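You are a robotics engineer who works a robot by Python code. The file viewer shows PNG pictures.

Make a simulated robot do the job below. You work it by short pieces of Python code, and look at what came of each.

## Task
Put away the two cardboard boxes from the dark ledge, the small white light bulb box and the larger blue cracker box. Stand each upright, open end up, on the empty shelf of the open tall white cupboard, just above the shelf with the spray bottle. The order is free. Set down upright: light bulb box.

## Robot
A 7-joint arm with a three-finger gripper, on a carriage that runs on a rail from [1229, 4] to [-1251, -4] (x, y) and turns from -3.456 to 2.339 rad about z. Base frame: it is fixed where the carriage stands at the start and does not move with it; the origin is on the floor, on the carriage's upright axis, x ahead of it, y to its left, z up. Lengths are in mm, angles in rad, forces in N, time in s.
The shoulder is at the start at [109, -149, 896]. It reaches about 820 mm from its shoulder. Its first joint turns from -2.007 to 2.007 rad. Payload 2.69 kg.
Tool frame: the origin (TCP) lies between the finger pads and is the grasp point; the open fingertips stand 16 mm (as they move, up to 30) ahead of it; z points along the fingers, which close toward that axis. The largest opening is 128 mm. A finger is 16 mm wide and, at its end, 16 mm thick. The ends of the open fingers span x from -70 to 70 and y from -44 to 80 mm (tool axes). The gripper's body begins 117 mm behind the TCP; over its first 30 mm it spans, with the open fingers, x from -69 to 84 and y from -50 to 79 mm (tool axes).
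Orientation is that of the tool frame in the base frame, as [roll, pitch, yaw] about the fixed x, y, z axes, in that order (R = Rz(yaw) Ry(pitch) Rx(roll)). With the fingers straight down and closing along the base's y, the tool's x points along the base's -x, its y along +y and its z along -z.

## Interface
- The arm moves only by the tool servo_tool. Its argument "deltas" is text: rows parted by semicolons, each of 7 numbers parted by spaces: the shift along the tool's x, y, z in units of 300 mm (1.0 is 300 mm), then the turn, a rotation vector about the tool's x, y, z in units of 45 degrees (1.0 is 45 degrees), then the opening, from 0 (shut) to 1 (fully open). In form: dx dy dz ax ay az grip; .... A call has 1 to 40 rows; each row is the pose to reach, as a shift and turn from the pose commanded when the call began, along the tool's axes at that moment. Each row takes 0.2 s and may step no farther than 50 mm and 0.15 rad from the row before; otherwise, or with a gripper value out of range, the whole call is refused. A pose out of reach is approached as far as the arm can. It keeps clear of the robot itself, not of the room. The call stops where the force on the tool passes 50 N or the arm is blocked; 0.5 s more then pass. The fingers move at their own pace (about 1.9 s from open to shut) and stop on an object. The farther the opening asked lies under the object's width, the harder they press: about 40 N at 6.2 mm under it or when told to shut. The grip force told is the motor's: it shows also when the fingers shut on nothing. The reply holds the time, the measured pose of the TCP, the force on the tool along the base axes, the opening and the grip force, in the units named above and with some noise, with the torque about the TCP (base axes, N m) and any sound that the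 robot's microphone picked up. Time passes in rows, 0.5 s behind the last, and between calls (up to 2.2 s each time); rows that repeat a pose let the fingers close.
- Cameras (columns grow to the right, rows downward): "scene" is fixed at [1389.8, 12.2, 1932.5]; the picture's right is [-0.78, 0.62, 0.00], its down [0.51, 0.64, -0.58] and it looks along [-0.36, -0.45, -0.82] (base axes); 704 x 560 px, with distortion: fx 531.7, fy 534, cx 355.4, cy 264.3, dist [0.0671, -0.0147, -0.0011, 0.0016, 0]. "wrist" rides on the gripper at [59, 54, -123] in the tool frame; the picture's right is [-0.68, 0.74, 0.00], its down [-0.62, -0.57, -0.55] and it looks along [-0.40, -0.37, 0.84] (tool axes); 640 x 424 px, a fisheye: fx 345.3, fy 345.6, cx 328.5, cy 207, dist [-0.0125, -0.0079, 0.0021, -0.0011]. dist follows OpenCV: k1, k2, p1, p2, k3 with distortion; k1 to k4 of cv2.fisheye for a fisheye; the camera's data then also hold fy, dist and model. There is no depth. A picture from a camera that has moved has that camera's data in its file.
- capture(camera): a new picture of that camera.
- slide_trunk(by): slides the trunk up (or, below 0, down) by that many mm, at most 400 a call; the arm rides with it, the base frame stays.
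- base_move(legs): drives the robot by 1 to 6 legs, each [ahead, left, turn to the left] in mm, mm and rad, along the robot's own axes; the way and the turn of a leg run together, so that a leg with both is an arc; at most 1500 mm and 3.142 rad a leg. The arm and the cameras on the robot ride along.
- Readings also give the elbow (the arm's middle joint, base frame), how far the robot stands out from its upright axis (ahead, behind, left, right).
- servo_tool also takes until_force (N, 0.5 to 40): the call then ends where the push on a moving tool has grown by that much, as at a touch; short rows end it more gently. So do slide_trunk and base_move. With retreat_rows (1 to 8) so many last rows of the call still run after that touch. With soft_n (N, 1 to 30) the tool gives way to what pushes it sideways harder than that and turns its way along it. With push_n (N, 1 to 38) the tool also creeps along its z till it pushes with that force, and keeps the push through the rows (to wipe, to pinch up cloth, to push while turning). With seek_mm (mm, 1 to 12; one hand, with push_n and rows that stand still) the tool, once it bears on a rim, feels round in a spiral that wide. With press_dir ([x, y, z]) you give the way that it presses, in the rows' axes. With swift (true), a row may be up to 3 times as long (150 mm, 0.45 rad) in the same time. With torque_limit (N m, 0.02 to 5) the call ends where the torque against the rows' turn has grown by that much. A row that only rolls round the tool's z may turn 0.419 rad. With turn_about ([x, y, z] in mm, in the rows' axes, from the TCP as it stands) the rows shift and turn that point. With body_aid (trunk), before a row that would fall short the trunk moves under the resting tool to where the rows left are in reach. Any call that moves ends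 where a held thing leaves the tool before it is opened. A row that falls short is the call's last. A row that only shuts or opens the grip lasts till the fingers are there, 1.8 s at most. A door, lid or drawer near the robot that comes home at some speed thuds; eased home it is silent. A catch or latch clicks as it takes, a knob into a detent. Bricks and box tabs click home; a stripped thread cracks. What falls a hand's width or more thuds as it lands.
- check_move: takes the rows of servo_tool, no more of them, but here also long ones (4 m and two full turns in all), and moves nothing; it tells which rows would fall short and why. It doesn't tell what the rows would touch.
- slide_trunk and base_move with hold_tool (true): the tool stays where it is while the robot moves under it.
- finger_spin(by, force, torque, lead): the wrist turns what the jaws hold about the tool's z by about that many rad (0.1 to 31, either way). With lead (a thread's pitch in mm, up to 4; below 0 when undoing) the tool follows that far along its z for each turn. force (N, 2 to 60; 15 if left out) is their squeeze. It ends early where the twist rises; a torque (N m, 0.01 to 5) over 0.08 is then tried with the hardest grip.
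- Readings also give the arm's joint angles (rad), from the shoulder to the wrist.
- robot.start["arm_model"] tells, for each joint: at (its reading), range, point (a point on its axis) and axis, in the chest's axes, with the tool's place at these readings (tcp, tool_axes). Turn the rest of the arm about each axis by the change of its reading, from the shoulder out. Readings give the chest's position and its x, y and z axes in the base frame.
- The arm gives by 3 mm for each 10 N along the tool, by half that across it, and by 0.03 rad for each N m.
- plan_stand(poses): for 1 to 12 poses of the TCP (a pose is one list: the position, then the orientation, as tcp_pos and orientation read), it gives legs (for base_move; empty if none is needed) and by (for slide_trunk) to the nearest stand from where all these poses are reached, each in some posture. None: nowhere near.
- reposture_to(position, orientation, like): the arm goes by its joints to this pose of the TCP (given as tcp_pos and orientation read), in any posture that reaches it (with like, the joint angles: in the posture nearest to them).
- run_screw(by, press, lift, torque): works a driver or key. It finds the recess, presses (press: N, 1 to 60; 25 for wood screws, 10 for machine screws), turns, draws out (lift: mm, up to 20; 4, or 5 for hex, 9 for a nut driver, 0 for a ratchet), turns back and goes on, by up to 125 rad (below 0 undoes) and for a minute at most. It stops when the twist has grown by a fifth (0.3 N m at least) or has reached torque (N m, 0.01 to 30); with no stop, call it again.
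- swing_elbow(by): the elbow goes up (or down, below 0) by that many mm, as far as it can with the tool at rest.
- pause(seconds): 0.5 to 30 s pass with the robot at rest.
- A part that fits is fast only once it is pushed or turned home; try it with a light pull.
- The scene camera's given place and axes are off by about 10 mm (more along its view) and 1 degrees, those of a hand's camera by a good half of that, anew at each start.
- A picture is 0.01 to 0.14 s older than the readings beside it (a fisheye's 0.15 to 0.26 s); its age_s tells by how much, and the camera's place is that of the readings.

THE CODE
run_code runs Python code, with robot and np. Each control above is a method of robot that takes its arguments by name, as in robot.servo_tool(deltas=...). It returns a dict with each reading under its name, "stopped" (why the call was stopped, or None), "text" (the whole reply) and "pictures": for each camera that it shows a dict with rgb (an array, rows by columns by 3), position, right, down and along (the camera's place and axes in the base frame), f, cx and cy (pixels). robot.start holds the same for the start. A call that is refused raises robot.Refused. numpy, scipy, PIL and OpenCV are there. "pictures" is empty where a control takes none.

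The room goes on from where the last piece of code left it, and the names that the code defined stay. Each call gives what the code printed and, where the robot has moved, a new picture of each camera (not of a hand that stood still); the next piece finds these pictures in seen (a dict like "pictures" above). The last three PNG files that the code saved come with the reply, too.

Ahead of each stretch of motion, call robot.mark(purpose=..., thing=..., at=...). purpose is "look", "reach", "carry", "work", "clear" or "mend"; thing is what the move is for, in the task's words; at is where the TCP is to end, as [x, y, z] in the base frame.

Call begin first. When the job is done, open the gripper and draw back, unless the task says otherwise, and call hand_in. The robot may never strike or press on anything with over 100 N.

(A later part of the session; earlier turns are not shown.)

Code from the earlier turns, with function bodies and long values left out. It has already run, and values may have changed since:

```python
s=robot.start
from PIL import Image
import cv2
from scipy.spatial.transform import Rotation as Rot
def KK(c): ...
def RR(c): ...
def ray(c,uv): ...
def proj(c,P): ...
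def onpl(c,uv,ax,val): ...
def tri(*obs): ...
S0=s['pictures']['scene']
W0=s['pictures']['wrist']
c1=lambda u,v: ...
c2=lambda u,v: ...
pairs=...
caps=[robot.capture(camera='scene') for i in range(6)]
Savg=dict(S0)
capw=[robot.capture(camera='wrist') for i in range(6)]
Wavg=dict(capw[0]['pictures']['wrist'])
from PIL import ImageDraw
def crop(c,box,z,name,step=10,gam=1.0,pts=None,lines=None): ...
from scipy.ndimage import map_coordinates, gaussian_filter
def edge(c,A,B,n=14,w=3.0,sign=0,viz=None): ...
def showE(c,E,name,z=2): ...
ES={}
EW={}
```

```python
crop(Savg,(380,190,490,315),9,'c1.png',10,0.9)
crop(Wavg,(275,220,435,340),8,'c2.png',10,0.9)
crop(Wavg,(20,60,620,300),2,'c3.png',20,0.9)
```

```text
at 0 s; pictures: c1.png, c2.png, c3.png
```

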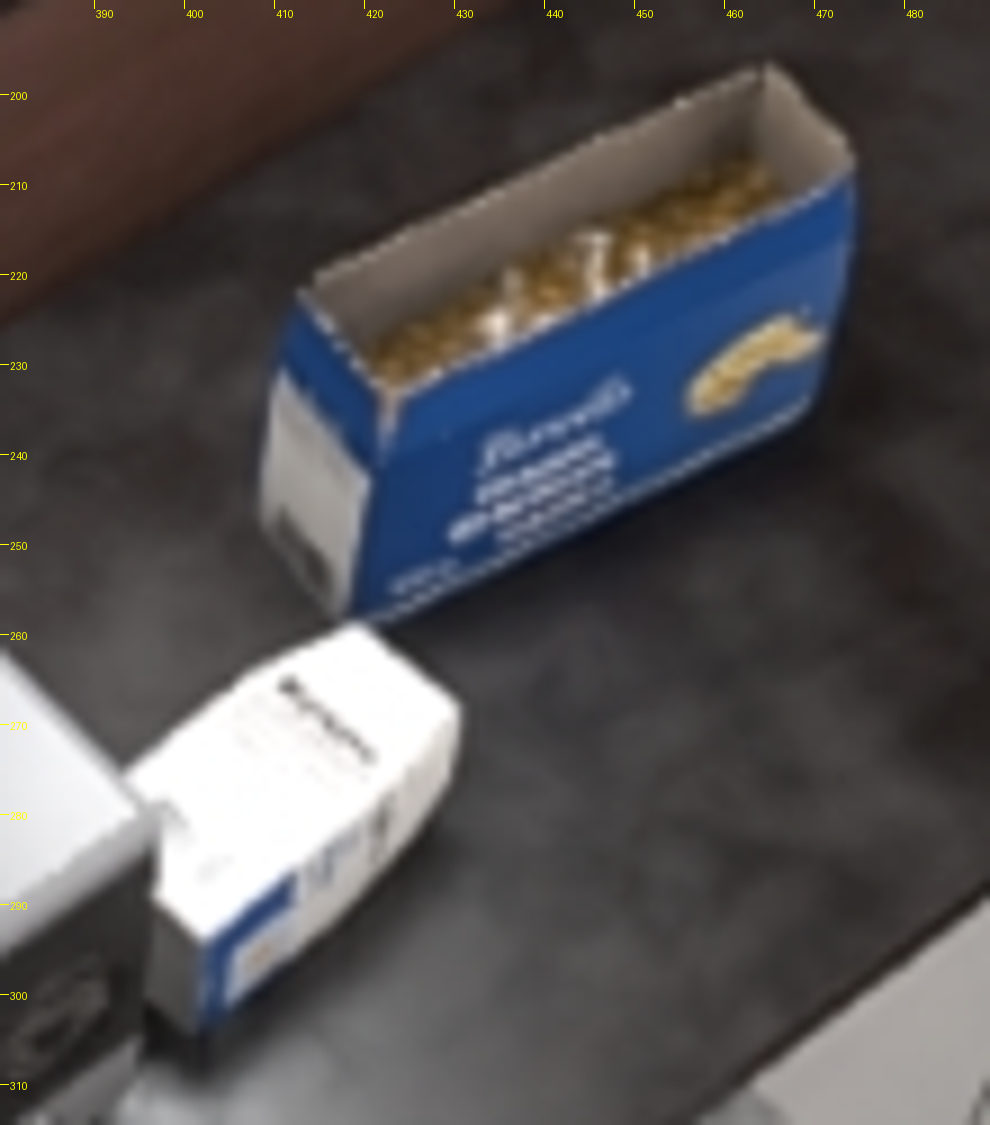

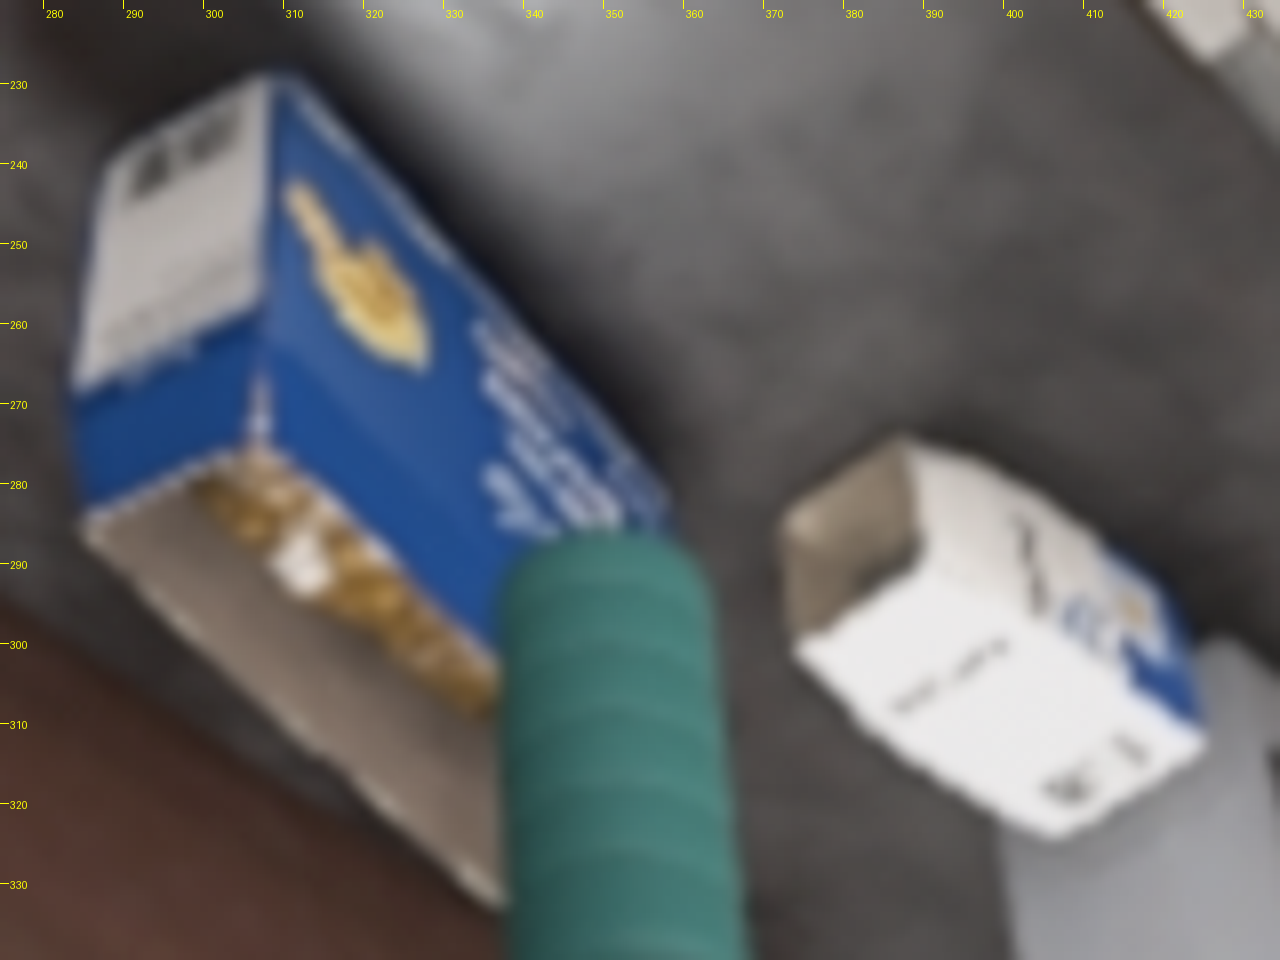

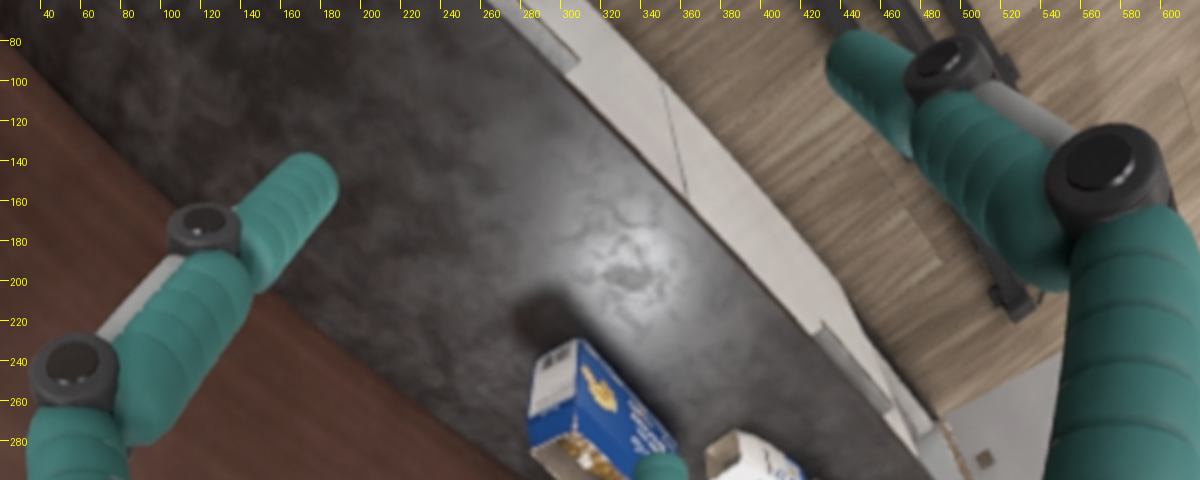

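```python
from scipy.optimize import least_squares
def adj(c,p):
    d=dict(c);R=Rot.from_rotvec(p[3:6]).as_matrix()@RR(c)
    U,_,Vt=np.linalg.svd(R);R=U@Vt
    d['position']=np.array(c['position'])+p[:3];d['right'],d['down'],d['along']=R.T;return d
def Rof(o): return Rot.from_euler('xyz',o).as_matrix()
def rays(c,uv):
    p=np.array(uv,float).reshape(-1,1,2)
    if c['model']=='fisheye': n=cv2.fisheye.undistortPoints(p,KK(c),np.array(c['dist']))
    else: n=cv2.undistortPoints(p,KK(c),np.array(c['dist']))
    d=np.c_[n[:,0,:],np.ones(len(n))]@RR(c).T;return d/np.linalg.norm(d,axis=1)[:,None]
def lres(c,uv,P,D):
    n=np.cross(np.array(P)-c['position'],D);n/=np.linalg.norm(n);return rays(c,uv)@n*c['f']
s1=lambda u,v:(380+(u+.5)/9-.5,190+(v+.5)/9-.5)
w1=lambda u,v:(275+(u+.5)/8-.5,220+(v+.5)/8-.5)
PP={'cr tf-':(s1(853,165),w1(260,448)),'cr tb-':(s1(766,65),w1(85,528)),'cr bf-':(s1(812,412),w1(277,68)),'cr tb+':(s1(308,282),w1(505,905)),
'b tfo':(s1(459,708),w1(922,565)),'b tbo':(s1(358,624),w1(795,648)),'b tfc':(s1(203,935),w1(1207,742)),'b bfo':(s1(450,790),w1(905,438)),
'h1-':((466.7,315.3),(431.2,220.3)),'h1+':((422.7,349.5),(465.7,262.5)),'h2-':((589.8,220.5),(240.3,23)),'h2+':((555,249.3),(309.5,90)),
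'spk1':(c1(402,660),c2(912,750)),'spk2':(c1(275,533),c2(742,838)),'spk3':(c1(268,775),c2(985,800)),'gap':((473.5,349.5),(350.5,99.5))}
tcp0=np.array([276.0,-308.0,1052.5]);R0=Rof(s['orientation'])
tipsS=[(648,124),(614.3,148),(673.3,161.5)];tipsW=[(173,151),(350.5,297),(449,92)];angs=np.radians([-30,-150,90])
names=['yaw','zl','yl','yb','xc','yc','ys','zt','zu','th','xl','xr','ysb','zw','yw','thw','xw','ycab','zcab','rw','rz','tr','tz']
x0=dict(yaw=.003,zl=635,yl=-395,yb=-770,xc=1040,yc=-420,ys=-430,zt=1215,zu=1570,th=18,xl=1540,xr=1060,ysb=-750,zw=1300,yw=-570,thw=40,xw=600,ycab=-400,zcab=80,rw=110,rz=30,tr=72,tz=9)
def fun(x):
    S=adj(Savg,x[:6]);W=adj(Wavg,x[6:12]);g=dict(zip(names,x[12:]));r=[]
    Q=Rot.from_euler('z',g['yaw']).as_matrix();X,Y,Z=Q.T
    L=lambda c,E,P,D,w=1:r.extend(w*lres(c,E,Q@np.array(P,float),D)/0.5)
    L(S,ES['cupR'],(g['xc'],g['yc'],0),Z);L(W,EW['cupFront'],(g['xc']+0,g['yc'],0),Z,.3);L(W,EW['cupBack'],(g['xc'],g['yb'],0),Z,.5)
    L(S,ES['topF'],(0,g['ys'],g['zu']),X);L(S,ES['topFb'],(0,g['ys'],g['zu']-g['th']),X)
    L(S,ES['tgtF'],(0,g['ys'],g['zt']),X);L(S,ES['tgtFb'],(0,g['ys'],g['zt']-g['th']),X)
    L(S,ES['ledgeF'],(0,g['yl'],g['zl']-18),X,.7);L(W,EW['ledgeF'],(0,g['yl'],g['zl']-18),X,.7)
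    L(S,ES['ledgeB'],(0,g['yb'],g['zl']),X,.5);L(W,EW['ledgeB'],(0,g['yb'],g['zl']),X,.4)
    L(S,ES['cabBot'],(0,g['ycab'],g['zcab']),X);L(S,ES['tgtL'],(g['xl'],0,g['zt']),Y,.4);L(S,ES['tgtR'],(g['xr'],0,g['zt']),Y,.3);L(S,ES['tgtB'],(0,g['ysb'],g['zt']),X,.3)
    L(S,ES['wsF'],(0,g['yw'],g['zw']),X,.5);L(S,ES['wsFb'],(0,g['yw'],g['zw']-g['thw']),X,.5);L(S,ES['wsR'],(g['xw'],0,g['zw']),Y,.5)
    r.extend((proj(S,Q@np.array([g['xw'],g['yb'],g['zw']]))[0]-(480,27.5))/1.5)
    r.extend((proj(S,Q@np.array([g['xr'],g['ys'],g['zt']]))[0]-(346,240.5))/1.)
    r.extend((proj(S,Q@np.array([g['xr'],g['ys'],g['zu']]))[0]-(341.7,49.5))/1.)
    Xr=np.array([1,.0032,0])
    r.extend(lres(S,ES['railA'],(0,-g['rw'],g['rz']),Xr)/1.5);r.extend(lres(S,ES['railB'],(0,g['rw'],0),Xr)/1.5)
    for k,(a,b) in PP.items():
        P,_=tri((S,a),(W,b));r.extend((proj(S,P)[0]-a)/.8);r.extend((proj(W,P)[0]-b)/.8)
    for a,uS,uW in zip(angs,tipsS,tipsW):
        P=tcp0+R0@np.array([g['tr']*np.cos(a),g['tr']*np.sin(a),g['tz']])
        r.extend((proj(S,P)[0]-uS)/1.0);r.extend((proj(W,P)[0]-uW)/4.0)
    r.extend(x[:3]/8);r.extend(x[3:6]/.012);r.extend(x[6:9]/4);r.extend(x[9:12]/.007)
    r+= [(g['tr']-72)/1,(g['tz']-9)/2,(g['yaw']-.003)/.01,(g['rz']-35)/15,(g['xr']-g['xc']-18)/2,(g['ycab']-g['yl']+10)/8,(g['ys']-g['yc']+8)/8]
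    return np.array(r)
xi=np.r_[np.zeros(12),[x0[n] for n in names]]
sol=least_squares(fun,xi,loss='soft_l1',x_scale=np.r_[[5]*3,[.005]*3,[5]*3,[.005]*3,.005,[5]*(len(names)-1)])
sd=np.sqrt(np.diag(np.linalg.pinv(sol.jac.T@sol.jac)))
print('rms',np.sqrt(np.mean(sol.fun**2)));print(sol.x[:3],np.degrees(sol.x[3:6]),sol.x[6:9],np.degrees(sol.x[9:12]))
for n,v,e in zip(names,sol.x[12:],sd[12:]):print(n,round(v,4),round(e,3))
S=adj(Savg,sol.x[:6]);W=adj(Wavg,sol.x[6:12]);G=dict(zip(names,sol.x[12:]))
for k,(a,b) in PP.items(): print(k,*tri((S,a),(W,b)))
```

```text
rms 0.7329889252182316
[ 1.3  0.8 -3. ] [ 0.5 -0.5  0. ] [1.2 1.  2.4] [ 0.3 -0.4  0.1]
yaw -0.0 0.003
zl 626.613 4.41
yl -386.268 1.969
yb -754.506 3.728
xc 1043.9793 4.48
yc -418.0176 2.9
ys -425.4886 4.091
zt 1206.486 6.581
zu 1564.1409 4.323
th 17.9055 0.303
xl 1553.4165 6.732
xr 1061.9354 4.868
ysb -776.3698 7.705
zw 1167.1389 5.329
yw -536.0511 4.156
thw 52.8333 1.918
xw 391.9765 6.707
ycab -396.268 8.239
zcab 97.8139 36.596
rw 121.5467 1.5
rz 35.518 14.872
tr 72.2253 0.787
tz 9.3519 1.889
cr tf- [ 502.6 -558.   758.3] [0.0, 0.0]
cr tb- [ 494.4 -604.7  758.6] [0.3, 0.3]
cr bf- [ 496.4 -552.1  633. ] [1.2, 1.2]
cr tb+ [ 667.1 -633.   755.1] [0.3, 0.3]
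b tfo [ 702.5 -514.6  686.3] [0.4, 0.4]
b tbo [ 705.2 -558.7  686.1] [1.0, 1.0]
b tfc [ 822.4 -498.9  691.2] [0.8, 0.8]
b bfo [ 701.4 -512.2  640.9] [0.1, 0.1]
h1- [ 681.6 -370.5  592.9] [1.0, 1.0]
h1+ [ 852.6 -370.8  595.2] [0.3, 0.3]
h2- [ 138.2 -370.5  598.8] [1.0, 1.0]
h2+ [ 305.4 -369.2  592.6] [1.7, 1.7]
spk1 [ 851.3 -496.1  788. ] [3.1, 3.1]
spk2 [ 851.  -583.4  789.3] [0.3, 0.3]
spk3 [ 929.5 -493.4  783.9] [0.1, 0.1]
gap [ 496.  -398.8   83.1] [0.2, 0.2]
at 0 s; pictures: none, as the robot has not moved
```

```python
zl=628
print('cr bottom: f-',onpl(S,s1(812,412),2,zl),onpl(W,w1(277,68),2,zl),'b-',onpl(W,w1(100,163),2,zl),'f+',onpl(S,s1(350,630),2,zl),onpl(W,w1(672,492),2,zl),'b+',onpl(S,s1(258,520),2,zl))
print('cr top',[onpl(S,s1(*p),2,757) for p in [(853,165),(766,65),(308,282),(388,395)]])
print('cr fold',tri((S,s1(852,245)),(W,w1(262,350))))
print('bulb bottom',onpl(S,s1(205,1040),2,zl),onpl(W,w1(1170,590),2,zl),onpl(W,w1(975,462),2,zl),onpl(S,s1(385,868),2,zl))
print('bulb top',[onpl(W,w1(*p),2,691) for p in [(1207,742),(1055,840),(865,725),(1010,605)]],[onpl(S,s1(*p),2,691) for p in [(203,935),(125,772),(255,665),(400,780)]])
# finger geometry in tool frame
def toolpt(c,uv,ang,off=0,tcp=tcp0,R=R0):
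    o,d=ray(c,uv);o=R.T@(o-tcp);d=R.T@d;n=np.array([-np.sin(ang),np.cos(ang),0]);p=o+d*(off-o@n)/(d@n)
    return round(p[0]*np.cos(ang)+p[1]*np.sin(ang),1),round(p[2],1)
for n,uv in dict(k1=(57,245),k2=(121,174),tip=(173,151),mid_in_a=(88,268),mid_in_b=(132,196),dist_a=(148,194),prox=(85,420),prox0=(60,275)).items():print('L',n,toolpt(W,uv,angs[0],0),toolpt(W,uv,angs[0],8))
for n,uv in dict(k1=(573,150),k2=(493,95),tip=(449,92),mid_in_a=(540,178),mid_in_b=(497,125),prox=(553,420),prox0=(586,185)).items():print('R',n,toolpt(W,uv,angs[2],0),toolpt(W,uv,angs[2],-8))
for n,uv in dict(base=(652,101),k1=(626,122),k2=(619,137),tip=(614.3,148)).items():print('S',n,toolpt(S,uv,angs[1]))
for n,uv in dict(base=(693,110),k1=(695.5,137),k2=(683,152),tip=(673.3,161.5)).items():print('S',n,toolpt(S,uv,angs[2]))
am=s['arm_model']
def fk(q,chest=np.array([0,0,916.]),head=0.):
    T=np.eye(4);pts=[]
    for i in range(7):
        p=np.array(am['point'][i]);a=np.array(am['axis'][i]);a=a/np.linalg.norm(a)
        pts.append((T@np.r_[p,1])[:3])
        R=Rot.from_rotvec(a*(q[i]-am['at'][i])).as_matrix();M=np.eye(4);M[:3,:3]=R;M[:3,3]=p-R@p;T=T@M
    H=Rot.from_euler('z',head).as_matrix()
    return H@(T@np.r_[am['tcp'],1])[:3]+chest,H@T[:3,:3]@np.array(am['tool_axes']).T,np.array(pts)@H.T+chest
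print(fk(s['joint angles']))
print(fk([0,0,0,0.035,0,0,0]))
```

```text
cr bottom: f- [ 493.4 -553.   628. ] [ 499.1 -556.2  628. ] b- [ 490.1 -611.1  628. ] f+ [ 677.2 -584.1  628. ] [ 683.5 -579.8  628. ] b+ [ 670.9 -636.8  628. ]
cr top [array([ 501.6, -558.6,  757. ]), array([ 493. , -605.9,  757. ]), array([ 668.5, -631.6,  757. ]), array([ 679.2, -583. ,  757. ])]
cr fold (array([ 501.4, -554. ,  727.2]), [4.0, 4.0])
bulb bottom [ 818.1 -496.9  628. ] [ 825.8 -498.5  628. ] [ 735.5 -509.6  628. ] [ 731.1 -508.5  628. ]
bulb top [array([ 822.3, -498.1,  691. ]), array([ 828.2, -555.5,  691. ]), array([ 741.3, -563. ,  691. ]), array([ 728.6, -504.9,  691. ])] [array([ 822.2, -499.9,  691. ]), array([ 802.1, -559.1,  691. ]), array([ 744. , -563.9,  691. ]), array([ 737.8, -503.9,  691. ])]
L k1 (np.float64(86.5), np.float64(-63.3)) (np.float64(80.0), np.float64(-69.8))
L k2 (np.float64(85.5), np.float64(-17.1)) (np.float64(79.1), np.float64(-28.3))
L tip (np.float64(72.8), np.float64(11.5)) (np.float64(67.7), np.float64(-2.6))
L mid_in_a (np.float64(71.4), np.float64(-67.4)) (np.float64(66.4), np.float64(-73.4))
L mid_in_b (np.float64(74.1), np.float64(-28.8)) (np.float64(68.8), np.float64(-38.8))
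L dist_a (np.float64(68.8), np.float64(-25.0)) (np.float64(64.1), np.float64(-35.4))
L prox (np.float64(53.0), np.float64(-109.9)) (np.float64(49.9), np.float64(-111.6))
L prox0 (np.float64(78.5), np.float64(-73.6)) (np.float64(72.8), np.float64(-79.0))
R k1 (np.float64(82.7), np.float64(-63.5)) (np.float64(79.1), np.float64(-72.1))
R k2 (np.float64(81.8), np.float64(-16.1)) (np.float64(78.3), np.float64(-31.1))
R tip (np.float64(71.9), np.float64(9.8)) (np.float64(69.8), np.float64(-8.8))
R mid_in_a (np.float64(71.1), np.float64(-64.0)) (np.float64(69.1), np.float64(-72.5))
R mid_in_b (np.float64(73.8), np.float64(-33.3)) (np.float64(71.4), np.float64(-46.0))
R prox (np.float64(49.4), np.float64(-113.8)) (np.float64(50.3), np.float64(-115.5))
R prox0 (np.float64(78.0), np.float64(-75.0)) (np.float64(75.1), np.float64(-82.0))
S base (np.float64(45.4), np.float64(-118.0))
S k1 (np.float64(79.1), np.float64(-67.3))
S k2 (np.float64(76.3), np.float64(-24.2))
S tip (np.float64(72.9), np.float64(9.4))
S base (np.float64(46.7), np.float64(-117.0))
S k1 (np.float64(81.1), np.float64(-68.0))
S k2 (np.float64(77.9), np.float64(-23.0))
S tip (np.float64(72.6), np.float64(9.5))
(array([ 276.5, -306.5, 1052.5]), array([[-1., -0.,  0.],
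       [-0.,  1.,  0.],
       [-0.,  0., -1.]]), array([[  60. ,    0. ,  816. ],
       [ 109.4, -149. ,  896. ],
       [ 109.4, -149. ,  916. ],
       [ 133. , -171.3, 1203.5],
       [ 171.7, -207.9, 1266.6],
       [ 276.4, -306.9, 1332.5],
       [ 276.4, -306.8, 1262.5]]))
(array([ 234.9,    0. , 1717.3]), array([[ 1., -0.,  0.],
       [ 0.,  1.,  0.],
       [-0., -0.,  1.]]), array([[  60. ,    0. ,  816. ],
       [ 217. ,    0. ,  896. ],
       [ 217. ,    0. ,  916. ],
       [ 252.1,    0. , 1203.2],
       [ 219.6,   -0. , 1279.1],
       [ 225.2,    0. , 1437.4],
       [ 227.6,    0. , 1507.4]]))
at 0 s; pictures: none, as the robot has not moved
```

```python
print('door bottom',onpl(W,(492,268),2,90),onpl(W,(550,235.5),2,90),onpl(W,(624,273),2,90))
print('hinge',tri((S,(123,491)),(W,(512,289))))
for z in (650,700,750):print('tv',onpl(S,(615,93),2,z),onpl(S,(610,90),2,z))
print('column',onpl(S,(647,298),2,130),onpl(S,(704,338),2,130))
rng=np.array(am['range'])
AX=np.array(am['axis']);AX/=np.linalg.norm(AX,axis=1)[:,None];PT=np.array(am['point'])
def fkj(q,chest):
    R=np.eye(3);t=np.zeros(3);pts=[];axs=[]
    for i in range(7):
        pts.append(R@PT[i]+t);axs.append(R@AX[i])
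        Ri=Rot.from_rotvec(AX[i]*(q[i]-am['at'][i])).as_matrix();t=t+R@(PT[i]-Ri@PT[i]);R=R@Ri
    p=R@np.array(am['tcp'])+t;J=np.array([np.r_[np.cross(a,p-o)/300,a] for a,o in zip(axs,pts)]).T
    return p+chest,R@np.array(am['tool_axes']).T,np.array(pts)+chest,J
def ik(p,R,q,chest,it=60,k=0.02):
    q=np.array(q,float)
    for _ in range(it):
        P,Rr,pts,J=fkj(q,chest);e=np.r_[(p-P)/300,Rot.from_matrix(R@Rr.T).as_rotvec()]
        if np.linalg.norm(e)<2e-4:break
        u=(q-rng.mean(1))/(rng[:,1]-rng[:,0])*2
        Wi=np.diag(1/(1+20*u**10))
        Jp=Wi@J.T@np.linalg.inv(J@Wi@J.T+1e-4*np.eye(6))
        dq=Jp@e-(np.eye(7)-Jp@J)@(k*u**5)
        q=np.clip(q+dq*min(1,.2/np.abs(dq).max()),rng[:,0],rng[:,1])
    return q,np.linalg.norm(e[:3])*300,np.linalg.norm(e[3:]),pts
from scipy.spatial.transform import Slerp
def Rtilt(yaw,t):   # camera-under hand, pointing along yaw, t below level
    u=np.array([np.cos(yaw),np.sin(yaw),0]);z=u*np.cos(t)-np.array([0,0,1])*np.sin(t);y=np.array([-u[1],u[0],0]);return np.array([np.cross(y,z),y,z]).T
def sim(q,chest,way,n=12,show=3):
    P,R,_,_=fkj(q,chest)
    for p1,R1 in way:
        sl=Slerp([0,1],Rot.from_matrix([R,R1]))
        for i in range(1,n+1):
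            t=i/n;q,e,er,pts=ik(P+(np.array(p1)-P)*t,sl(t).as_matrix(),q,chest)
            if i%(n//show)==0 or e>2: print(np.array2string(q,precision=2),'err %.0f %.2f'%(e,er),'el',pts[3].round(),'wr',pts[5].round())
        P,R=np.array(p1,float),R1;print('-')
    return q
d2=np.radians
Rc=Rtilt(d2(-8.5),d2(45));Pc=np.array([556,-590,690.])
Rp=Rtilt(d2(-90),d2(45))
q=sim(s['joint angles'],np.array([0,0,916.]),[(Pc-120*Rc[:,2],Rc),(Pc,Rc),(Pc+[0,30,100],Rc),([500,-260,930],Rp)])
q=sim(q,np.array([780,0,1316.]),[([1340,-530,1300],Rp),([1340,-530,1268],Rp),([1340,-330,1380],Rp)])
```

```text
door bottom [1542.2 -390.9   90. ] [1593.2  -61.1   90. ] [2446.5  341.6   90. ]
hinge (array([1650.1, -502.4,  279.7]), [165.4, 165.4])
tv [-361.4 -675.7  650. ] [-361.7 -697.5  650. ]
tv [-292.9 -648.8  700. ] [-293.2 -669.7  700. ]
tv [-224.4 -621.9  750. ] [-224.7 -641.9  750. ]
column [-157.9 -131.3  130. ] [-168.8   93.2  130. ]
[ 1.4  -0.49  0.1   1.48 -0.3   1.65 -1.38] err 0 0.00 el [ 126. -205. 1198.] wr [ 269. -390. 1230.]
[ 1.45 -0.41  0.38  1.6   0.25  1.05 -1.5 ] err 0 0.00 el [ 151. -275. 1170.] wr [ 268. -470. 1110.]
[ 1.49 -0.39  0.82  1.4   0.86  0.83 -1.94] err 0 0.00 el [ 181. -364. 1086.] wr [ 276. -548.  973.]
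-
[ 1.44 -0.38  0.92  1.31  0.89  0.79 -1.93] err 0 0.00 el [ 204. -374. 1061.] wr [ 304. -552.  945.]
[ 1.38 -0.35  1.03  1.2   0.9   0.77 -1.91] err 0 0.00 el [ 226. -381. 1033.] wr [ 332. -557.  916.]
[ 1.31 -0.31  1.16  1.06  0.88  0.76 -1.86] err 0 0.00 el [ 249. -386. 1000.] wr [ 360. -561.  888.]
-
[ 1.31 -0.32  1.05  1.15  0.86  0.76 -1.82] err 0 0.00 el [ 246. -375. 1029.] wr [ 360. -551.  921.]
[ 1.3  -0.32  0.95  1.21  0.82  0.77 -1.77] err 0 0.00 el [ 242. -363. 1055.] wr [ 360. -541.  955.]
[ 1.29 -0.31  0.86  1.25  0.76  0.8  -1.71] err 0 0.00 el [ 238. -350. 1077.] wr [ 360. -531.  988.]
-
[ 1.15 -0.47  0.35  2.    1.38  0.04 -1.44] err 0 0.00 el [ 228. -226. 1173.] wr [ 376. -345. 1035.]
[ 0.45  0.02  0.06  2.2   2.14 -0.55 -1.43] err 0 0.00 el [ 247.  -91. 1201.] wr [ 428. -184. 1081.]
[-0.05  0.29  0.11  1.91  2.62 -1.29 -1.04] err 0 0.00 el [ 281.   -8. 1198.] wr [ 500.  -62. 1128.]
-
[ 0.12  0.3   0.25  1.76  2.56 -1.15 -1.21] err 0 0.00 el [1093.  -61. 1585.] wr [1300. -152. 1518.]
[ 0.27  0.28  0.44  1.5   2.58 -1.08 -1.38] err 0 0.00 el [1124. -122. 1560.] wr [1320. -242. 1508.]
[ 0.46  0.17  0.69  1.11  2.69 -1.14 -1.57] err 0 0.00 el [1150. -193. 1515.] wr [1340. -332. 1498.]
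-
[ 0.46  0.17  0.69  1.14  2.66 -1.1  -1.54] err 0 0.00 el [1151. -194. 1514.] wr [1340. -332. 1487.]
[ 0.46  0.16  0.7   1.18  2.62 -1.07 -1.52] err 0 0.00 el [1152. -195. 1513.] wr [1340. -332. 1477.]
[ 0.46  0.16  0.71  1.21  2.59 -1.04 -1.49] err 0 0.00 el [1153. -196. 1511.] wr [1340. -332. 1466.]
-
[ 0.37  0.16  0.54  1.35  2.62 -1.14 -1.4 ] err 0 0.00 el [1140. -148. 1544.] wr [1340. -265. 1503.]
[ 0.26  0.17  0.42  1.41  2.69 -1.29 -1.33] err 0 0.00 el [1127. -101. 1565.] wr [1340. -199. 1541.]
[ 0.1   0.23  0.33  1.38  2.78 -1.47 -1.28] err 0 0.00 el [1117.  -56. 1576.] wr [1340. -132. 1578.]
-
at 0 s; pictures: none, as the robot has not moved
```

```python
Rb=np.array([[0,-1,0],[-1,0,0],[0,0,-1.]]).T; Rb=Rot.from_euler('z',d2(5)).as_matrix()@Rb
Rbp=np.array([[1,0,0],[0,0,1],[0,-1,0.]]).T
Pb=np.array([738,-533,662.])
q=sim(s['joint angles'],np.array([0,0,916.]),[(Pc-120*Rc[:,2],Rc),(Pc,Rc),([560,-520,860],Rc),([560,-400,1000],Rtilt(d2(-25),d2(45))),([520,-260,1000],Rp)],show=2)
for X,Z in ((780,1270),):
    print('=====',X,Z)
    q1=sim(q,np.array([X,0,Z]),[([1340,-530,1300],Rp),([1340,-530,1268],Rp),([1340,-330,1380],Rp),([1050,-330,1350],Rtilt(d2(-140),d2(70))),([800,-370,1200],Rb)],show=2)
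    print('== trunk down')
    q1=sim(q1,np.array([X,0,Z-300]),[(Pb+[0,0,120],Rb),(Pb,Rb),(Pb+[0,30,120],Rb),([900,-330,950],Slerp([0,1],Rot.from_matrix([Rb,Rbp]))(.5).as_matrix()),([1180,-350,1030],Rbp)],show=2)
    print('== trunk up')
    q1=sim(q1,np.array([X,0,Z]),[([1180,-520,1300],Rbp)],show=2)
```

```text
[ 1.42 -0.44  0.22  1.57 -0.03  1.31 -1.39] err 0 0.00 el [ 137. -235. 1189.] wr [ 268. -430. 1172.]
[ 1.49 -0.39  0.82  1.4   0.86  0.83 -1.94] err 0 0.00 el [ 181. -364. 1086.] wr [ 276. -548.  973.]
-
[ 1.41 -0.37  0.98  1.26  0.9   0.78 -1.92] err 0 0.00 el [ 215. -378. 1047.] wr [ 318. -554.  930.]
[ 1.31 -0.31  1.16  1.06  0.88  0.76 -1.86] err 0 0.00 el [ 249. -386. 1000.] wr [ 360. -561.  888.]
-
[ 1.31 -0.34  0.87  1.29  0.82  0.75 -1.75] err 0 0.00 el [ 240. -351. 1073.] wr [ 362. -526.  973.]
[ 1.25 -0.32  0.64  1.37  0.64  0.83 -1.55] err 0 0.00 el [ 229. -310. 1125.] wr [ 364. -491. 1058.]
-
[ 1.12 -0.3   0.33  1.6   0.49  0.71 -1.16] err 0 0.00 el [ 214. -234. 1177.] wr [ 370. -403. 1128.]
[ 0.88 -0.16  0.08  1.64  0.12  0.79 -0.67] err 0 0.00 el [ 204. -160. 1199.] wr [ 381. -316. 1198.]
-
[ 0.15  0.42 -0.04  1.79 -0.69  0.83  0.47] err 0 0.00 el [ 235.  -36. 1204.] wr [ 434. -163. 1198.]
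[-0.21  0.51  0.18  1.52 -1.23  1.51  1.01] err 0 0.00 el [ 295.    8. 1192.] wr [ 520.  -62. 1198.]
-
===== 780 1270
[ 0.03  0.51  0.38  1.33 -1.11  1.29  0.92] err 0 0.00 el [1117.  -76. 1523.] wr [1320. -197. 1525.]
[ 0.33  0.35  0.73  0.83 -1.03  1.32  0.68] err 0 0.00 el [1158. -186. 1461.] wr [1340. -332. 1498.]
-
[ 0.3   0.39  0.73  0.91 -1.02  1.24  0.75] err 0 0.00 el [1158. -183. 1461.] wr [1340. -332. 1482.]
[ 0.27  0.42  0.73  0.97 -1.02  1.18  0.81] err 0 0.00 el [1159. -181. 1460.] wr [1340. -332. 1466.]
-
[ 0.1   0.46  0.51  1.13 -1.1   1.34  0.83] err 0 0.00 el [1141. -107. 1503.] wr [1340. -232. 1522.]
[-0.03  0.41  0.38  1.1  -1.23  1.64  0.75] err 0 0.00 el [1127.  -47. 1523.] wr [1340. -132. 1578.]
-
[ 0.03  0.61  0.17  1.32 -1.11  1.8   0.82] err 0 0.00 el [1063.  -53. 1547.] wr [1248. -189. 1601.]
[ 0.2   0.87  0.02  1.46 -0.97  1.94  0.72] err 0 0.00 el [1013.  -68. 1556.] wr [1123. -268. 1613.]
-
[ 0.34  1.25  0.06  1.68 -0.7   1.64  1.5 ] err 0 0.00 el [ 987. -106. 1554.] wr [ 981. -342. 1549.]
[ 0.58  1.53  0.25  1.73 -0.39  1.38  2.12] err 0 0.00 el [ 918. -175. 1540.] wr [ 800. -370. 1480.]
-
== trunk down
[ 0.69  1.38  0.54  1.51 -0.36  1.28  2.2 ] err 0 0.00 el [ 876. -256. 1198.] wr [ 769. -452. 1121.]
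[ 0.87  1.15  0.83  1.21 -0.36  1.29  2.24] err 0 0.00 el [ 837. -332. 1137.] wr [ 738. -533. 1062.]
-
[ 0.82  1.22  0.97  1.21 -0.31  1.14  2.28] err 0 0.00 el [ 833. -343. 1105.] wr [ 738. -533. 1002.]
[ 0.78  1.25  1.11  1.17 -0.27  1.01  2.32] err 0 0.00 el [ 828. -354. 1067.] wr [ 738. -533.  942.]
-
[ 0.75  1.3   0.95  1.24 -0.3   1.11  2.27] err 0 0.00 el [ 836. -332. 1109.] wr [ 738. -518. 1002.]
[ 0.76  1.31  0.8   1.29 -0.34  1.25  2.21] err 0 0.00 el [ 844. -310. 1146.] wr [ 738. -503. 1062.]
-
[ 0.13  1.8   0.29  1.94 -0.35  0.6   2.41] err 0 0.00 el [ 955. -128. 1235.] wr [ 883. -322. 1121.]
[ 0.19  1.53 -0.31  2.57 -0.98  0.32  3.  ] err 8 0.08 el [1002.   26. 1254.] wr [ 972. -175. 1135.]
[ 0.12  1.54 -0.31  2.57 -1.14  0.34  3.  ] err 20 0.23 el [1001.   37. 1254.] wr [ 984. -166. 1135.]
-
[ 0.17  1.29 -0.31  2.57 -1.44  0.47  3.  ] err 36 0.53 el [ 988.   29. 1254.] wr [1012. -173. 1135.]
[ 0.23  0.91 -0.31  2.57 -1.61  0.75  3.  ] err 56 0.68 el [ 970.   15. 1254.] wr [1054. -170. 1135.]
[ 0.75 -0.76 -0.31  2.57 -1.5   1.73  3.  ] err 64 0.71 el [ 899. -107. 1254.] wr [1103. -107. 1135.]
[ 0.7  -0.75 -0.31  2.57 -1.56  1.76  3.  ] err 64 0.68 el [ 905. -103. 1254.] wr [1108.  -94. 1135.]
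[ 0.69 -0.8  -0.29  2.57 -1.62  1.8   3.  ] err 58 0.66 el [ 912. -106. 1255.] wr [1111.  -83. 1131.]
[ 1.95 -2.27  0.46  1.88 -1.73  2.01  3.  ] err 61 0.64 el [ 932.  -96. 1212.] wr [1114.  -36. 1075.]
[ 1.95 -2.27  0.51  1.83 -1.81  2.05  3.  ] err 57 0.55 el [ 944.  -93. 1203.] wr [1127.  -34. 1067.]
[ 1.95 -2.25  0.56  1.77 -1.88  2.07  3.  ] err 51 0.47 el [ 955.  -92. 1195.] wr [1140.  -35. 1059.]
[ 1.95 -2.24  0.61  1.72 -1.96  2.09  3.  ] err 45 0.39 el [ 966.  -92. 1186.] wr [1152.  -37. 1052.]
[ 1.95 -2.22  0.65  1.68 -2.03  2.11  3.  ] err 37 0.31 el [ 975.  -93. 1178.] wr [1163.  -42. 1044.]
[ 1.95 -2.2   0.69  1.63 -2.1   2.11  3.  ] err 29 0.24 el [ 984.  -95. 1170.] wr [1173.  -48. 1036.]
[ 1.95 -2.18  0.72  1.59 -2.17  2.11  3.  ] err 21 0.18 el [ 993.  -98. 1162.] wr [1183.  -55. 1029.]
-
== trunk up
[ 1.95 -2.12  0.72  1.62 -2.17  2.03  3.  ] err 9 0.10 el [ 995. -111. 1462.] wr [1184.  -80. 1324.]
[ 1.95 -2.09  0.73  1.62 -2.18  1.99  3.  ] err 17 0.14 el [ 997. -116. 1460.] wr [1185.  -90. 1321.]
[ 1.95 -2.07  0.74  1.62 -2.19  1.96  3.  ] err 26 0.18 el [ 999. -121. 1459.] wr [1187.  -99. 1318.]
[ 1.95 -2.04  0.75  1.62 -2.2   1.92  3.  ] err 35 0.22 el [1001. -126. 1457.] wr [1189. -109. 1315.]
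[ 1.95 -2.02  0.76  1.61 -2.21  1.89  3.  ] err 44 0.26 el [1004. -131. 1454.] wr [1191. -119. 1312.]
[ 1.95 -2.    0.77  1.6  -2.22  1.86  3.  ] err 53 0.29 el [1006. -136. 1451.] wr [1194. -128. 1308.]
[ 1.95 -1.97  0.79  1.58 -2.23  1.83  3.  ] err 62 0.33 el [1009. -141. 1448.] wr [1197. -138. 1305.]
[ 1.95 -1.95  0.8   1.57 -2.25  1.8   3.  ] err 72 0.36 el [1012. -147. 1444.] wr [1200. -147. 1302.]
[ 1.95 -1.93  0.82  1.55 -2.26  1.78  3.  ] err 82 0.39 el [1015. -152. 1440.] wr [1203. -157. 1298.]
[ 1.95 -1.91  0.84  1.52 -2.27  1.75  3.  ] err 92 0.41 el [1018. -157. 1436.] wr [1207. -166. 1294.]
[ 1.95 -1.89  0.86  1.49 -2.28  1.72  3.  ] err 103 0.44 el [1021. -162. 1431.] wr [1211. -174. 1291.]
-
at 0 s; pictures: none, as the robot has not moved
```

```python
def RZ(a): return Rot.from_euler('z',a).as_matrix()
def marg(q): return np.minimum(q-rng[:,0],rng[:,1]-q).min()
for X in (700,800,900,1000):
  for Z in (900,1000,1100):
    for yaw in (0,20):
      out=[]
      R=RZ(d2(yaw))@Rbp
      for back in (0,160):
        p=np.array([1200,-515,1300.])-back*R[:,2]
        q,e,er,pts=ik(p,R,[0,.5,.2,1.3,-1,1,2.5],np.array([X,0,Z]),it=200,k=.05)
        out.append(np.array2string(q,precision=2,floatmode='fixed')+' e%.0f'%(e+er*300))
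      print(X,Z,yaw,*out)
```

```text
700 900 0 [ 0.45  0.06  0.58  0.28 -1.62  1.41  1.96] e1 [-0.17  0.51  0.26  0.87 -1.86  1.50  2.24] e0
700 900 20 [ 0.38  0.39  0.14  1.05 -1.08  0.68  2.22] e0 [-0.28  1.08 -0.15  1.38 -1.08  0.61  2.26] e0
700 1000 0 [-0.20  0.95  0.48  0.98 -1.72  0.96  2.73] e0 [-0.52  0.98  0.25  1.34 -1.94  1.30  2.80] e0
700 1000 20 [-0.43  1.44  0.41  1.10 -1.35  0.26  2.78] e0 [ 0.16  0.37 -0.31  2.04 -1.85  0.82  3.00] e75
700 1100 0 [-0.82  1.63  0.97  0.46 -1.67  0.90  2.71] e0 [-1.39  1.90  0.84  0.73 -1.92  1.25  2.79] e0
700 1100 20 [-1.11  2.07  0.92  0.58 -1.37  0.31  2.77] e0 [-1.95  2.36  0.58  1.26 -2.19  0.82  3.00] e269
800 900 0 [ 0.22  0.61  0.13  1.06 -1.44  0.96  2.35] e0 [-0.24  0.78 -0.08  1.32 -1.72  1.25  2.40] e0
800 900 20 [ 0.57  0.41 -0.15  1.38 -0.76  0.48  2.04] e0 [-0.52  1.80 -0.19  1.42  0.08  0.40  1.30] e0
800 1000 0 [-0.64  1.63  0.48  0.97 -1.57  0.68  2.75] e0 [-0.25  0.80 -0.18  1.85 -1.96  1.21  2.93] e0
800 1000 20 [-0.48  1.74  0.26  1.33 -1.12 -0.05  2.72] e0 [-0.63  1.89 -0.23  1.90 -0.34 -0.12  1.97] e0
800 1100 0 [-1.23  2.15  0.91  0.59 -1.67  0.75  2.83] e0 [-1.78  2.33  0.65  1.11 -2.01  1.21  3.00] e6
800 1100 20 [-1.95  2.36  0.68  1.29 -2.72  0.83  3.00] e638 [-1.95  2.36  0.30  1.85 -2.68  1.02  3.00] e462
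900 900 0 [ 0.35  0.75 -0.14  1.37 -1.16  0.66  2.31] e0 [-0.60  1.58 -0.16  1.39 -1.32  0.78  2.37] e0
900 900 20 [ 0.36  1.23 -0.16  1.39  0.70  0.57  0.64] e0 [-0.30  2.26 -0.28  1.49  0.95  0.93  0.26] e0
900 1000 0 [-0.89  2.09  0.44  1.04 -1.46  0.45  2.79] e0 [-0.45  1.41 -0.31  1.98 -1.86  0.70  3.00] e42
900 1000 20 [ 0.04  1.58 -0.09  1.76 -1.21 -0.48  3.00] e0 [-0.73  2.36 -0.22  1.89 -1.22 -0.57  3.00] e67
900 1100 0 [-1.84  2.36  0.61  1.29 -2.34  0.91  3.00] e469 [-1.87  2.36  0.35  1.65 -2.23  1.18  3.00] e216
900 1100 20 [-1.95  2.36  0.38  1.85 -2.86  0.98  3.00] e718 [-0.48  2.33 -0.25  2.35 -0.72 -0.93  2.60] e0
1000 900 0 [ 0.24  1.40 -0.16  1.39  0.09  0.40  1.29] e0 [-0.63  2.12 -0.25  1.47 -0.33  0.42  1.68] e0
1000 900 20 [ 0.51  1.55 -0.15  1.38  1.00  1.04  0.17] e0 [ 0.64  2.36 -0.31  1.55  0.82  2.33 -0.47] e37
1000 1000 0 [ 0.07  1.58 -0.16  1.83 -0.59 -0.15  2.23] e0 [-0.81  2.21 -0.28  1.94  1.13 -0.22  0.56] e0
1000 1000 20 [ 1.95 -1.17 -0.31  2.05 -1.81  0.48  3.00] e127 [ 0.48  2.36 -0.31  2.04  0.83  2.12 -0.78] e64
1000 1100 0 [-1.74  2.36  0.41  1.81 -2.86  1.16  3.00] e625 [ 1.71 -2.17 -0.25  2.35 -2.37  2.58  2.67] e0
1000 1100 20 [ 0.40  1.65 -0.13  2.24 -0.83 -1.12  2.77] e0 [ 0.14  2.36 -0.25  2.38 -0.93 -1.86  3.00] e175
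at 0 s; pictures: none, as the robot has not moved
```

```python
from scipy.interpolate import CubicSpline, PchipInterpolator
from scipy.spatial.transform import RotationSpline
last=dict(s)
def cur(): return np.array(last['tcp_pos'],float),Rof(last['orientation'])
def path(way,g0,vmax=42,wmax=0.12,start=None,ramp=3):
    """way: list of (p,R,opening mm). Smooth path from the present pose; returns poses, one a row."""
    P0,R0_=start if start is not None else cur()
    Ps=np.array([P0]+[w[0] for w in way],float);Rs=Rot.from_matrix([R0_]+[w[1] for w in way]);gs=[g0]+[w[2] for w in way]
    ds=[max(np.linalg.norm(Ps[i+1]-Ps[i])/vmax,(Rs[i+1]*Rs[i].inv()).magnitude()/wmax,1e-2) for i in range(len(way))]
    u=np.r_[0,np.cumsum(ds)]
    if len(way)>1:
        fp=PchipInterpolator(u,Ps);rv=(Rs*Rs[0].inv()).as_rotvec();fr0=PchipInterpolator(u,rv);fr=lambda t:Rot.from_rotvec(fr0(t))*Rs[0]
    else:
        fp=lambda t:Ps[0]+np.outer(np.atleast_1d(t)/u[1],Ps[1]-Ps[0]);fr=Slerp(u,Rs)
    t=np.linspace(0,u[-1],600);p=fp(t);r=fr(t)
    c=np.r_[0,np.cumsum(np.maximum(np.linalg.norm(np.diff(p,axis=0),axis=1)/vmax,(r[1:]*r[:-1].inv()).magnitude()/wmax)+1e-9)]
    n=int(np.ceil(c[-1]))
    while True:
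        w=np.array([min(1,(i+1)/(ramp+1),(n-i)/(ramp+1)) for i in range(n)]) if ramp else np.ones(n)
        if w.sum()>=c[-1]:break
        n+=1
    tt=np.clip(np.interp(np.cumsum(w)/w.sum()*c[-1],c,t),0,u[-1])
    return list(zip(fp(tt),fr(tt).as_matrix(),np.interp(tt,u,gs)))
def rows(poses,start=None):
    P0,R0_=start if start is not None else cur()
    return '; '.join(' '.join('%.5f'%v for v in np.r_[R0_.T@(p-P0)/300,Rot.from_matrix(R0_.T@R).as_rotvec()/(np.pi/4),np.clip(g/128,0,1)]) for p,R,g in poses)
def rep(r):
    global last
    last={**last,**{k:v for k,v in r.items() if k!='pictures'}}
    print(r['text']);return r
def go(poses,**k): return rep(robot.servo_tool(deltas=rows(poses),**k))
def chk(poses): print(len(poses),'rows;',robot.check_move(deltas=rows(poses))['text'])
Rc=Rtilt(d2(-8.5),d2(45))
uc=np.array([np.cos(d2(-8.5)),np.sin(d2(-8.5)),0]);nc=np.array([-uc[1],uc[0],0])
Cc=np.array([586,-595.5,628.])
Pc=Cc-30*uc-12*nc+[0,0,67]
pre=Pc-135*Rc[:,2]
mid=np.array([370,-470,930.])
pl=path([(mid,Slerp([0,1],Rot.from_matrix([cur()[1],Rc]))(.6).as_matrix(),128),(pre,Rc,128)],128)
print(Pc,pre);chk(pl)
for p,R,g in pl:print(p,R[:,2]*100,g)
```

```text
[ 554.6 -602.9  695. ] [ 460.1 -588.8  790.5]
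14 rows; every row is in reach
[ 279.9 -315.9 1047.8] [   2.3   -0.2 -100. ] 128.0
[ 287.8 -331.  1038.4] [  6.8  -0.6 -99.8] 128.0
[ 299.8 -353.3 1023.7] [ 13.4  -1.2 -99.1] 128.0
[ 316.  -382.2 1003.3] [ 21.8  -2.1 -97.6] 128.0
[ 332.3 -410.3  981.8] [ 29.6  -3.  -95.5] 128.0
[ 348.9 -437.5  959.3] [ 36.9  -4.  -92.9] 128.0
[ 365.8 -463.6  936. ] [ 43.6  -5.1 -89.9] 128.0
[ 382.8 -488.8  911.6] [ 49.6  -6.1 -86.6] 128.0
[ 399.9 -512.9  886.2] [ 55.1  -7.1 -83.2] 128.0
[ 417.  -536.   859.9] [ 60.   -8.1 -79.6] 128.0
[ 434.2 -557.9  832.7] [ 64.4  -9.1 -76. ] 128.0
[ 447.2 -573.7  811.8] [ 67.3  -9.8 -73.3] 128.0
[ 455.8 -583.9  797.6] [ 69.1 -10.2 -71.6] 128.0
[ 460.1 -588.8  790.5] [ 69.9 -10.5 -70.7] 128.0
at 0 s; pictures: scene, wrist
```

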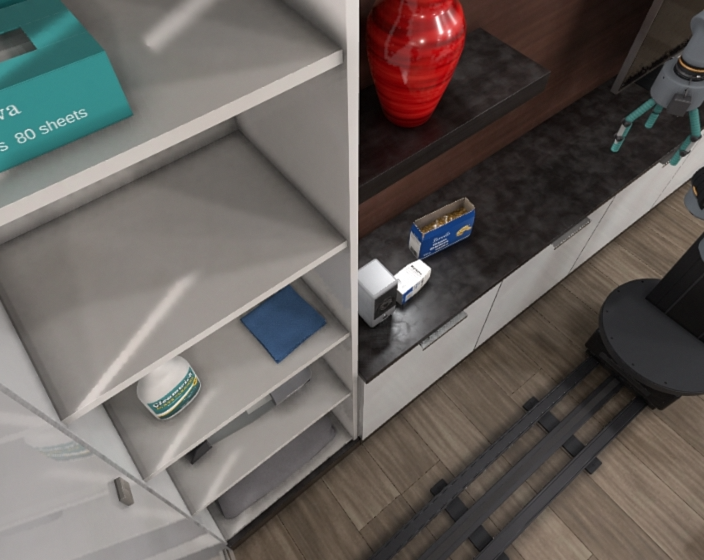

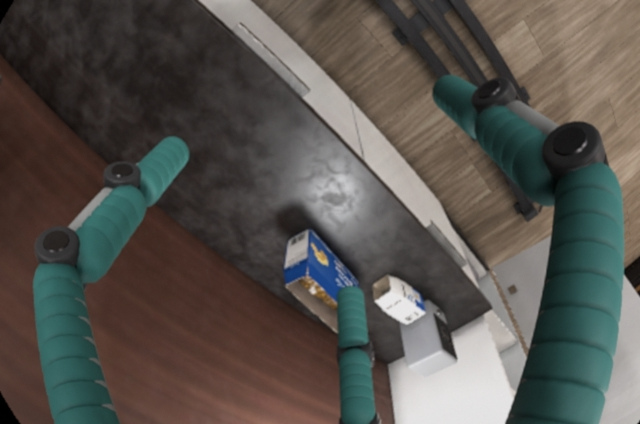

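```python
robot.mark(purpose='reach',thing='blue cracker box',at=Pc.round().tolist())
r=go(pl)
print(r['pictures'].keys())
```

```text
time_s: 3.3
tcp_pos: [460.8, -590.7, 790.0]
orientation: [3.142, 0.786, 2.996]
force: [-0.5, -0.1, 0.1]
wrist_torque: [-0.01, 0.0, -0.01]
opening: 128.1
gripper_force: 0.0
joint angles: [1.428, -0.279, 0.808, 1.351, 0.763, 0.911, -1.916]
elbow: [175.4, -366.2, 1090.0]
joints allow a turn about the tool's z of: [5.061, -1.222]
trunk travel left (down, up): [-533.0, 457.0]
robot x, y, heading: [1.8, 0.2, 0.001]
stands out: [1439.0, 1462.0, 242.0, 645.0]
chest position: [-0.0, 0.3, 916.0]
chest axes: [[1.0, 0.0, 0.0001], [0.0, 1.0, 0.0], [-0.0001, 0.0, 1.0]]
dict_keys([])
at 3 s; pictures: scene, wrist
```

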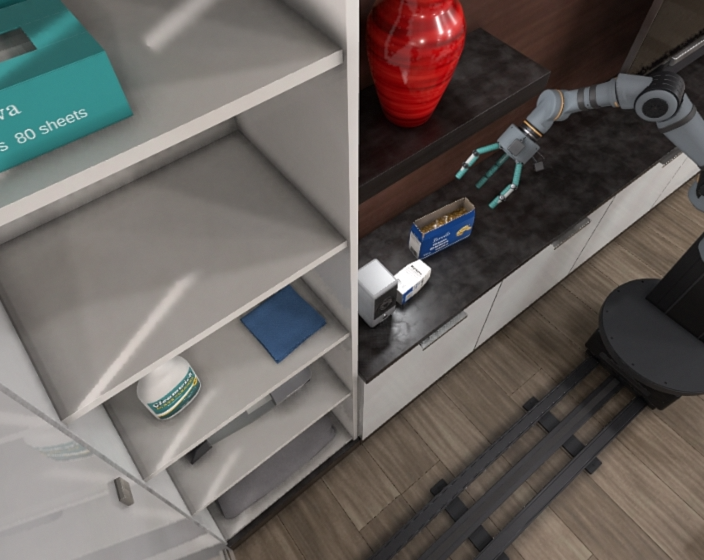

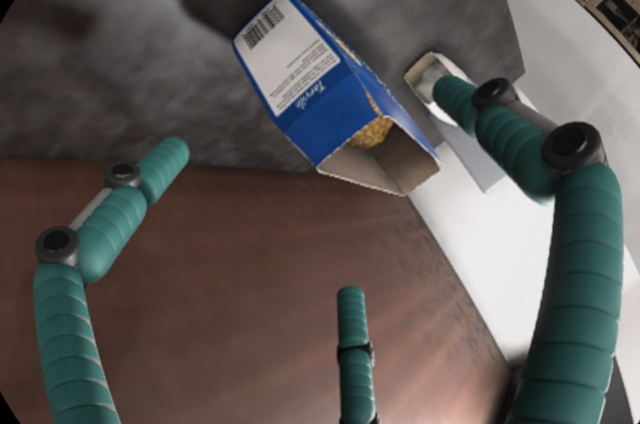

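```python
def avg(cam,n=5):
    cs=[robot.capture(camera=cam)['pictures'][cam] for i in range(n)]
    d=dict(cs[-1]);d['rgb']=np.mean([c['rgb'].astype(float) for c in cs],0).round().astype(np.uint8);return d
W1=avg('wrist');S1=avg('scene');st1=cur()
crop(W1,(215,0,455,210),5,'c1.png',10,0.8)
crop(W1,(390,0,560,210),5,'c2.png',10,0.8)
crop(S1,(440,110,570,220),8,'c3.png',10,0.8)
print(W1['position'])
```

```text
[ 339.3 -516.8  836.8]
at 3 s; pictures: c1.png, c2.png, c3.png
```

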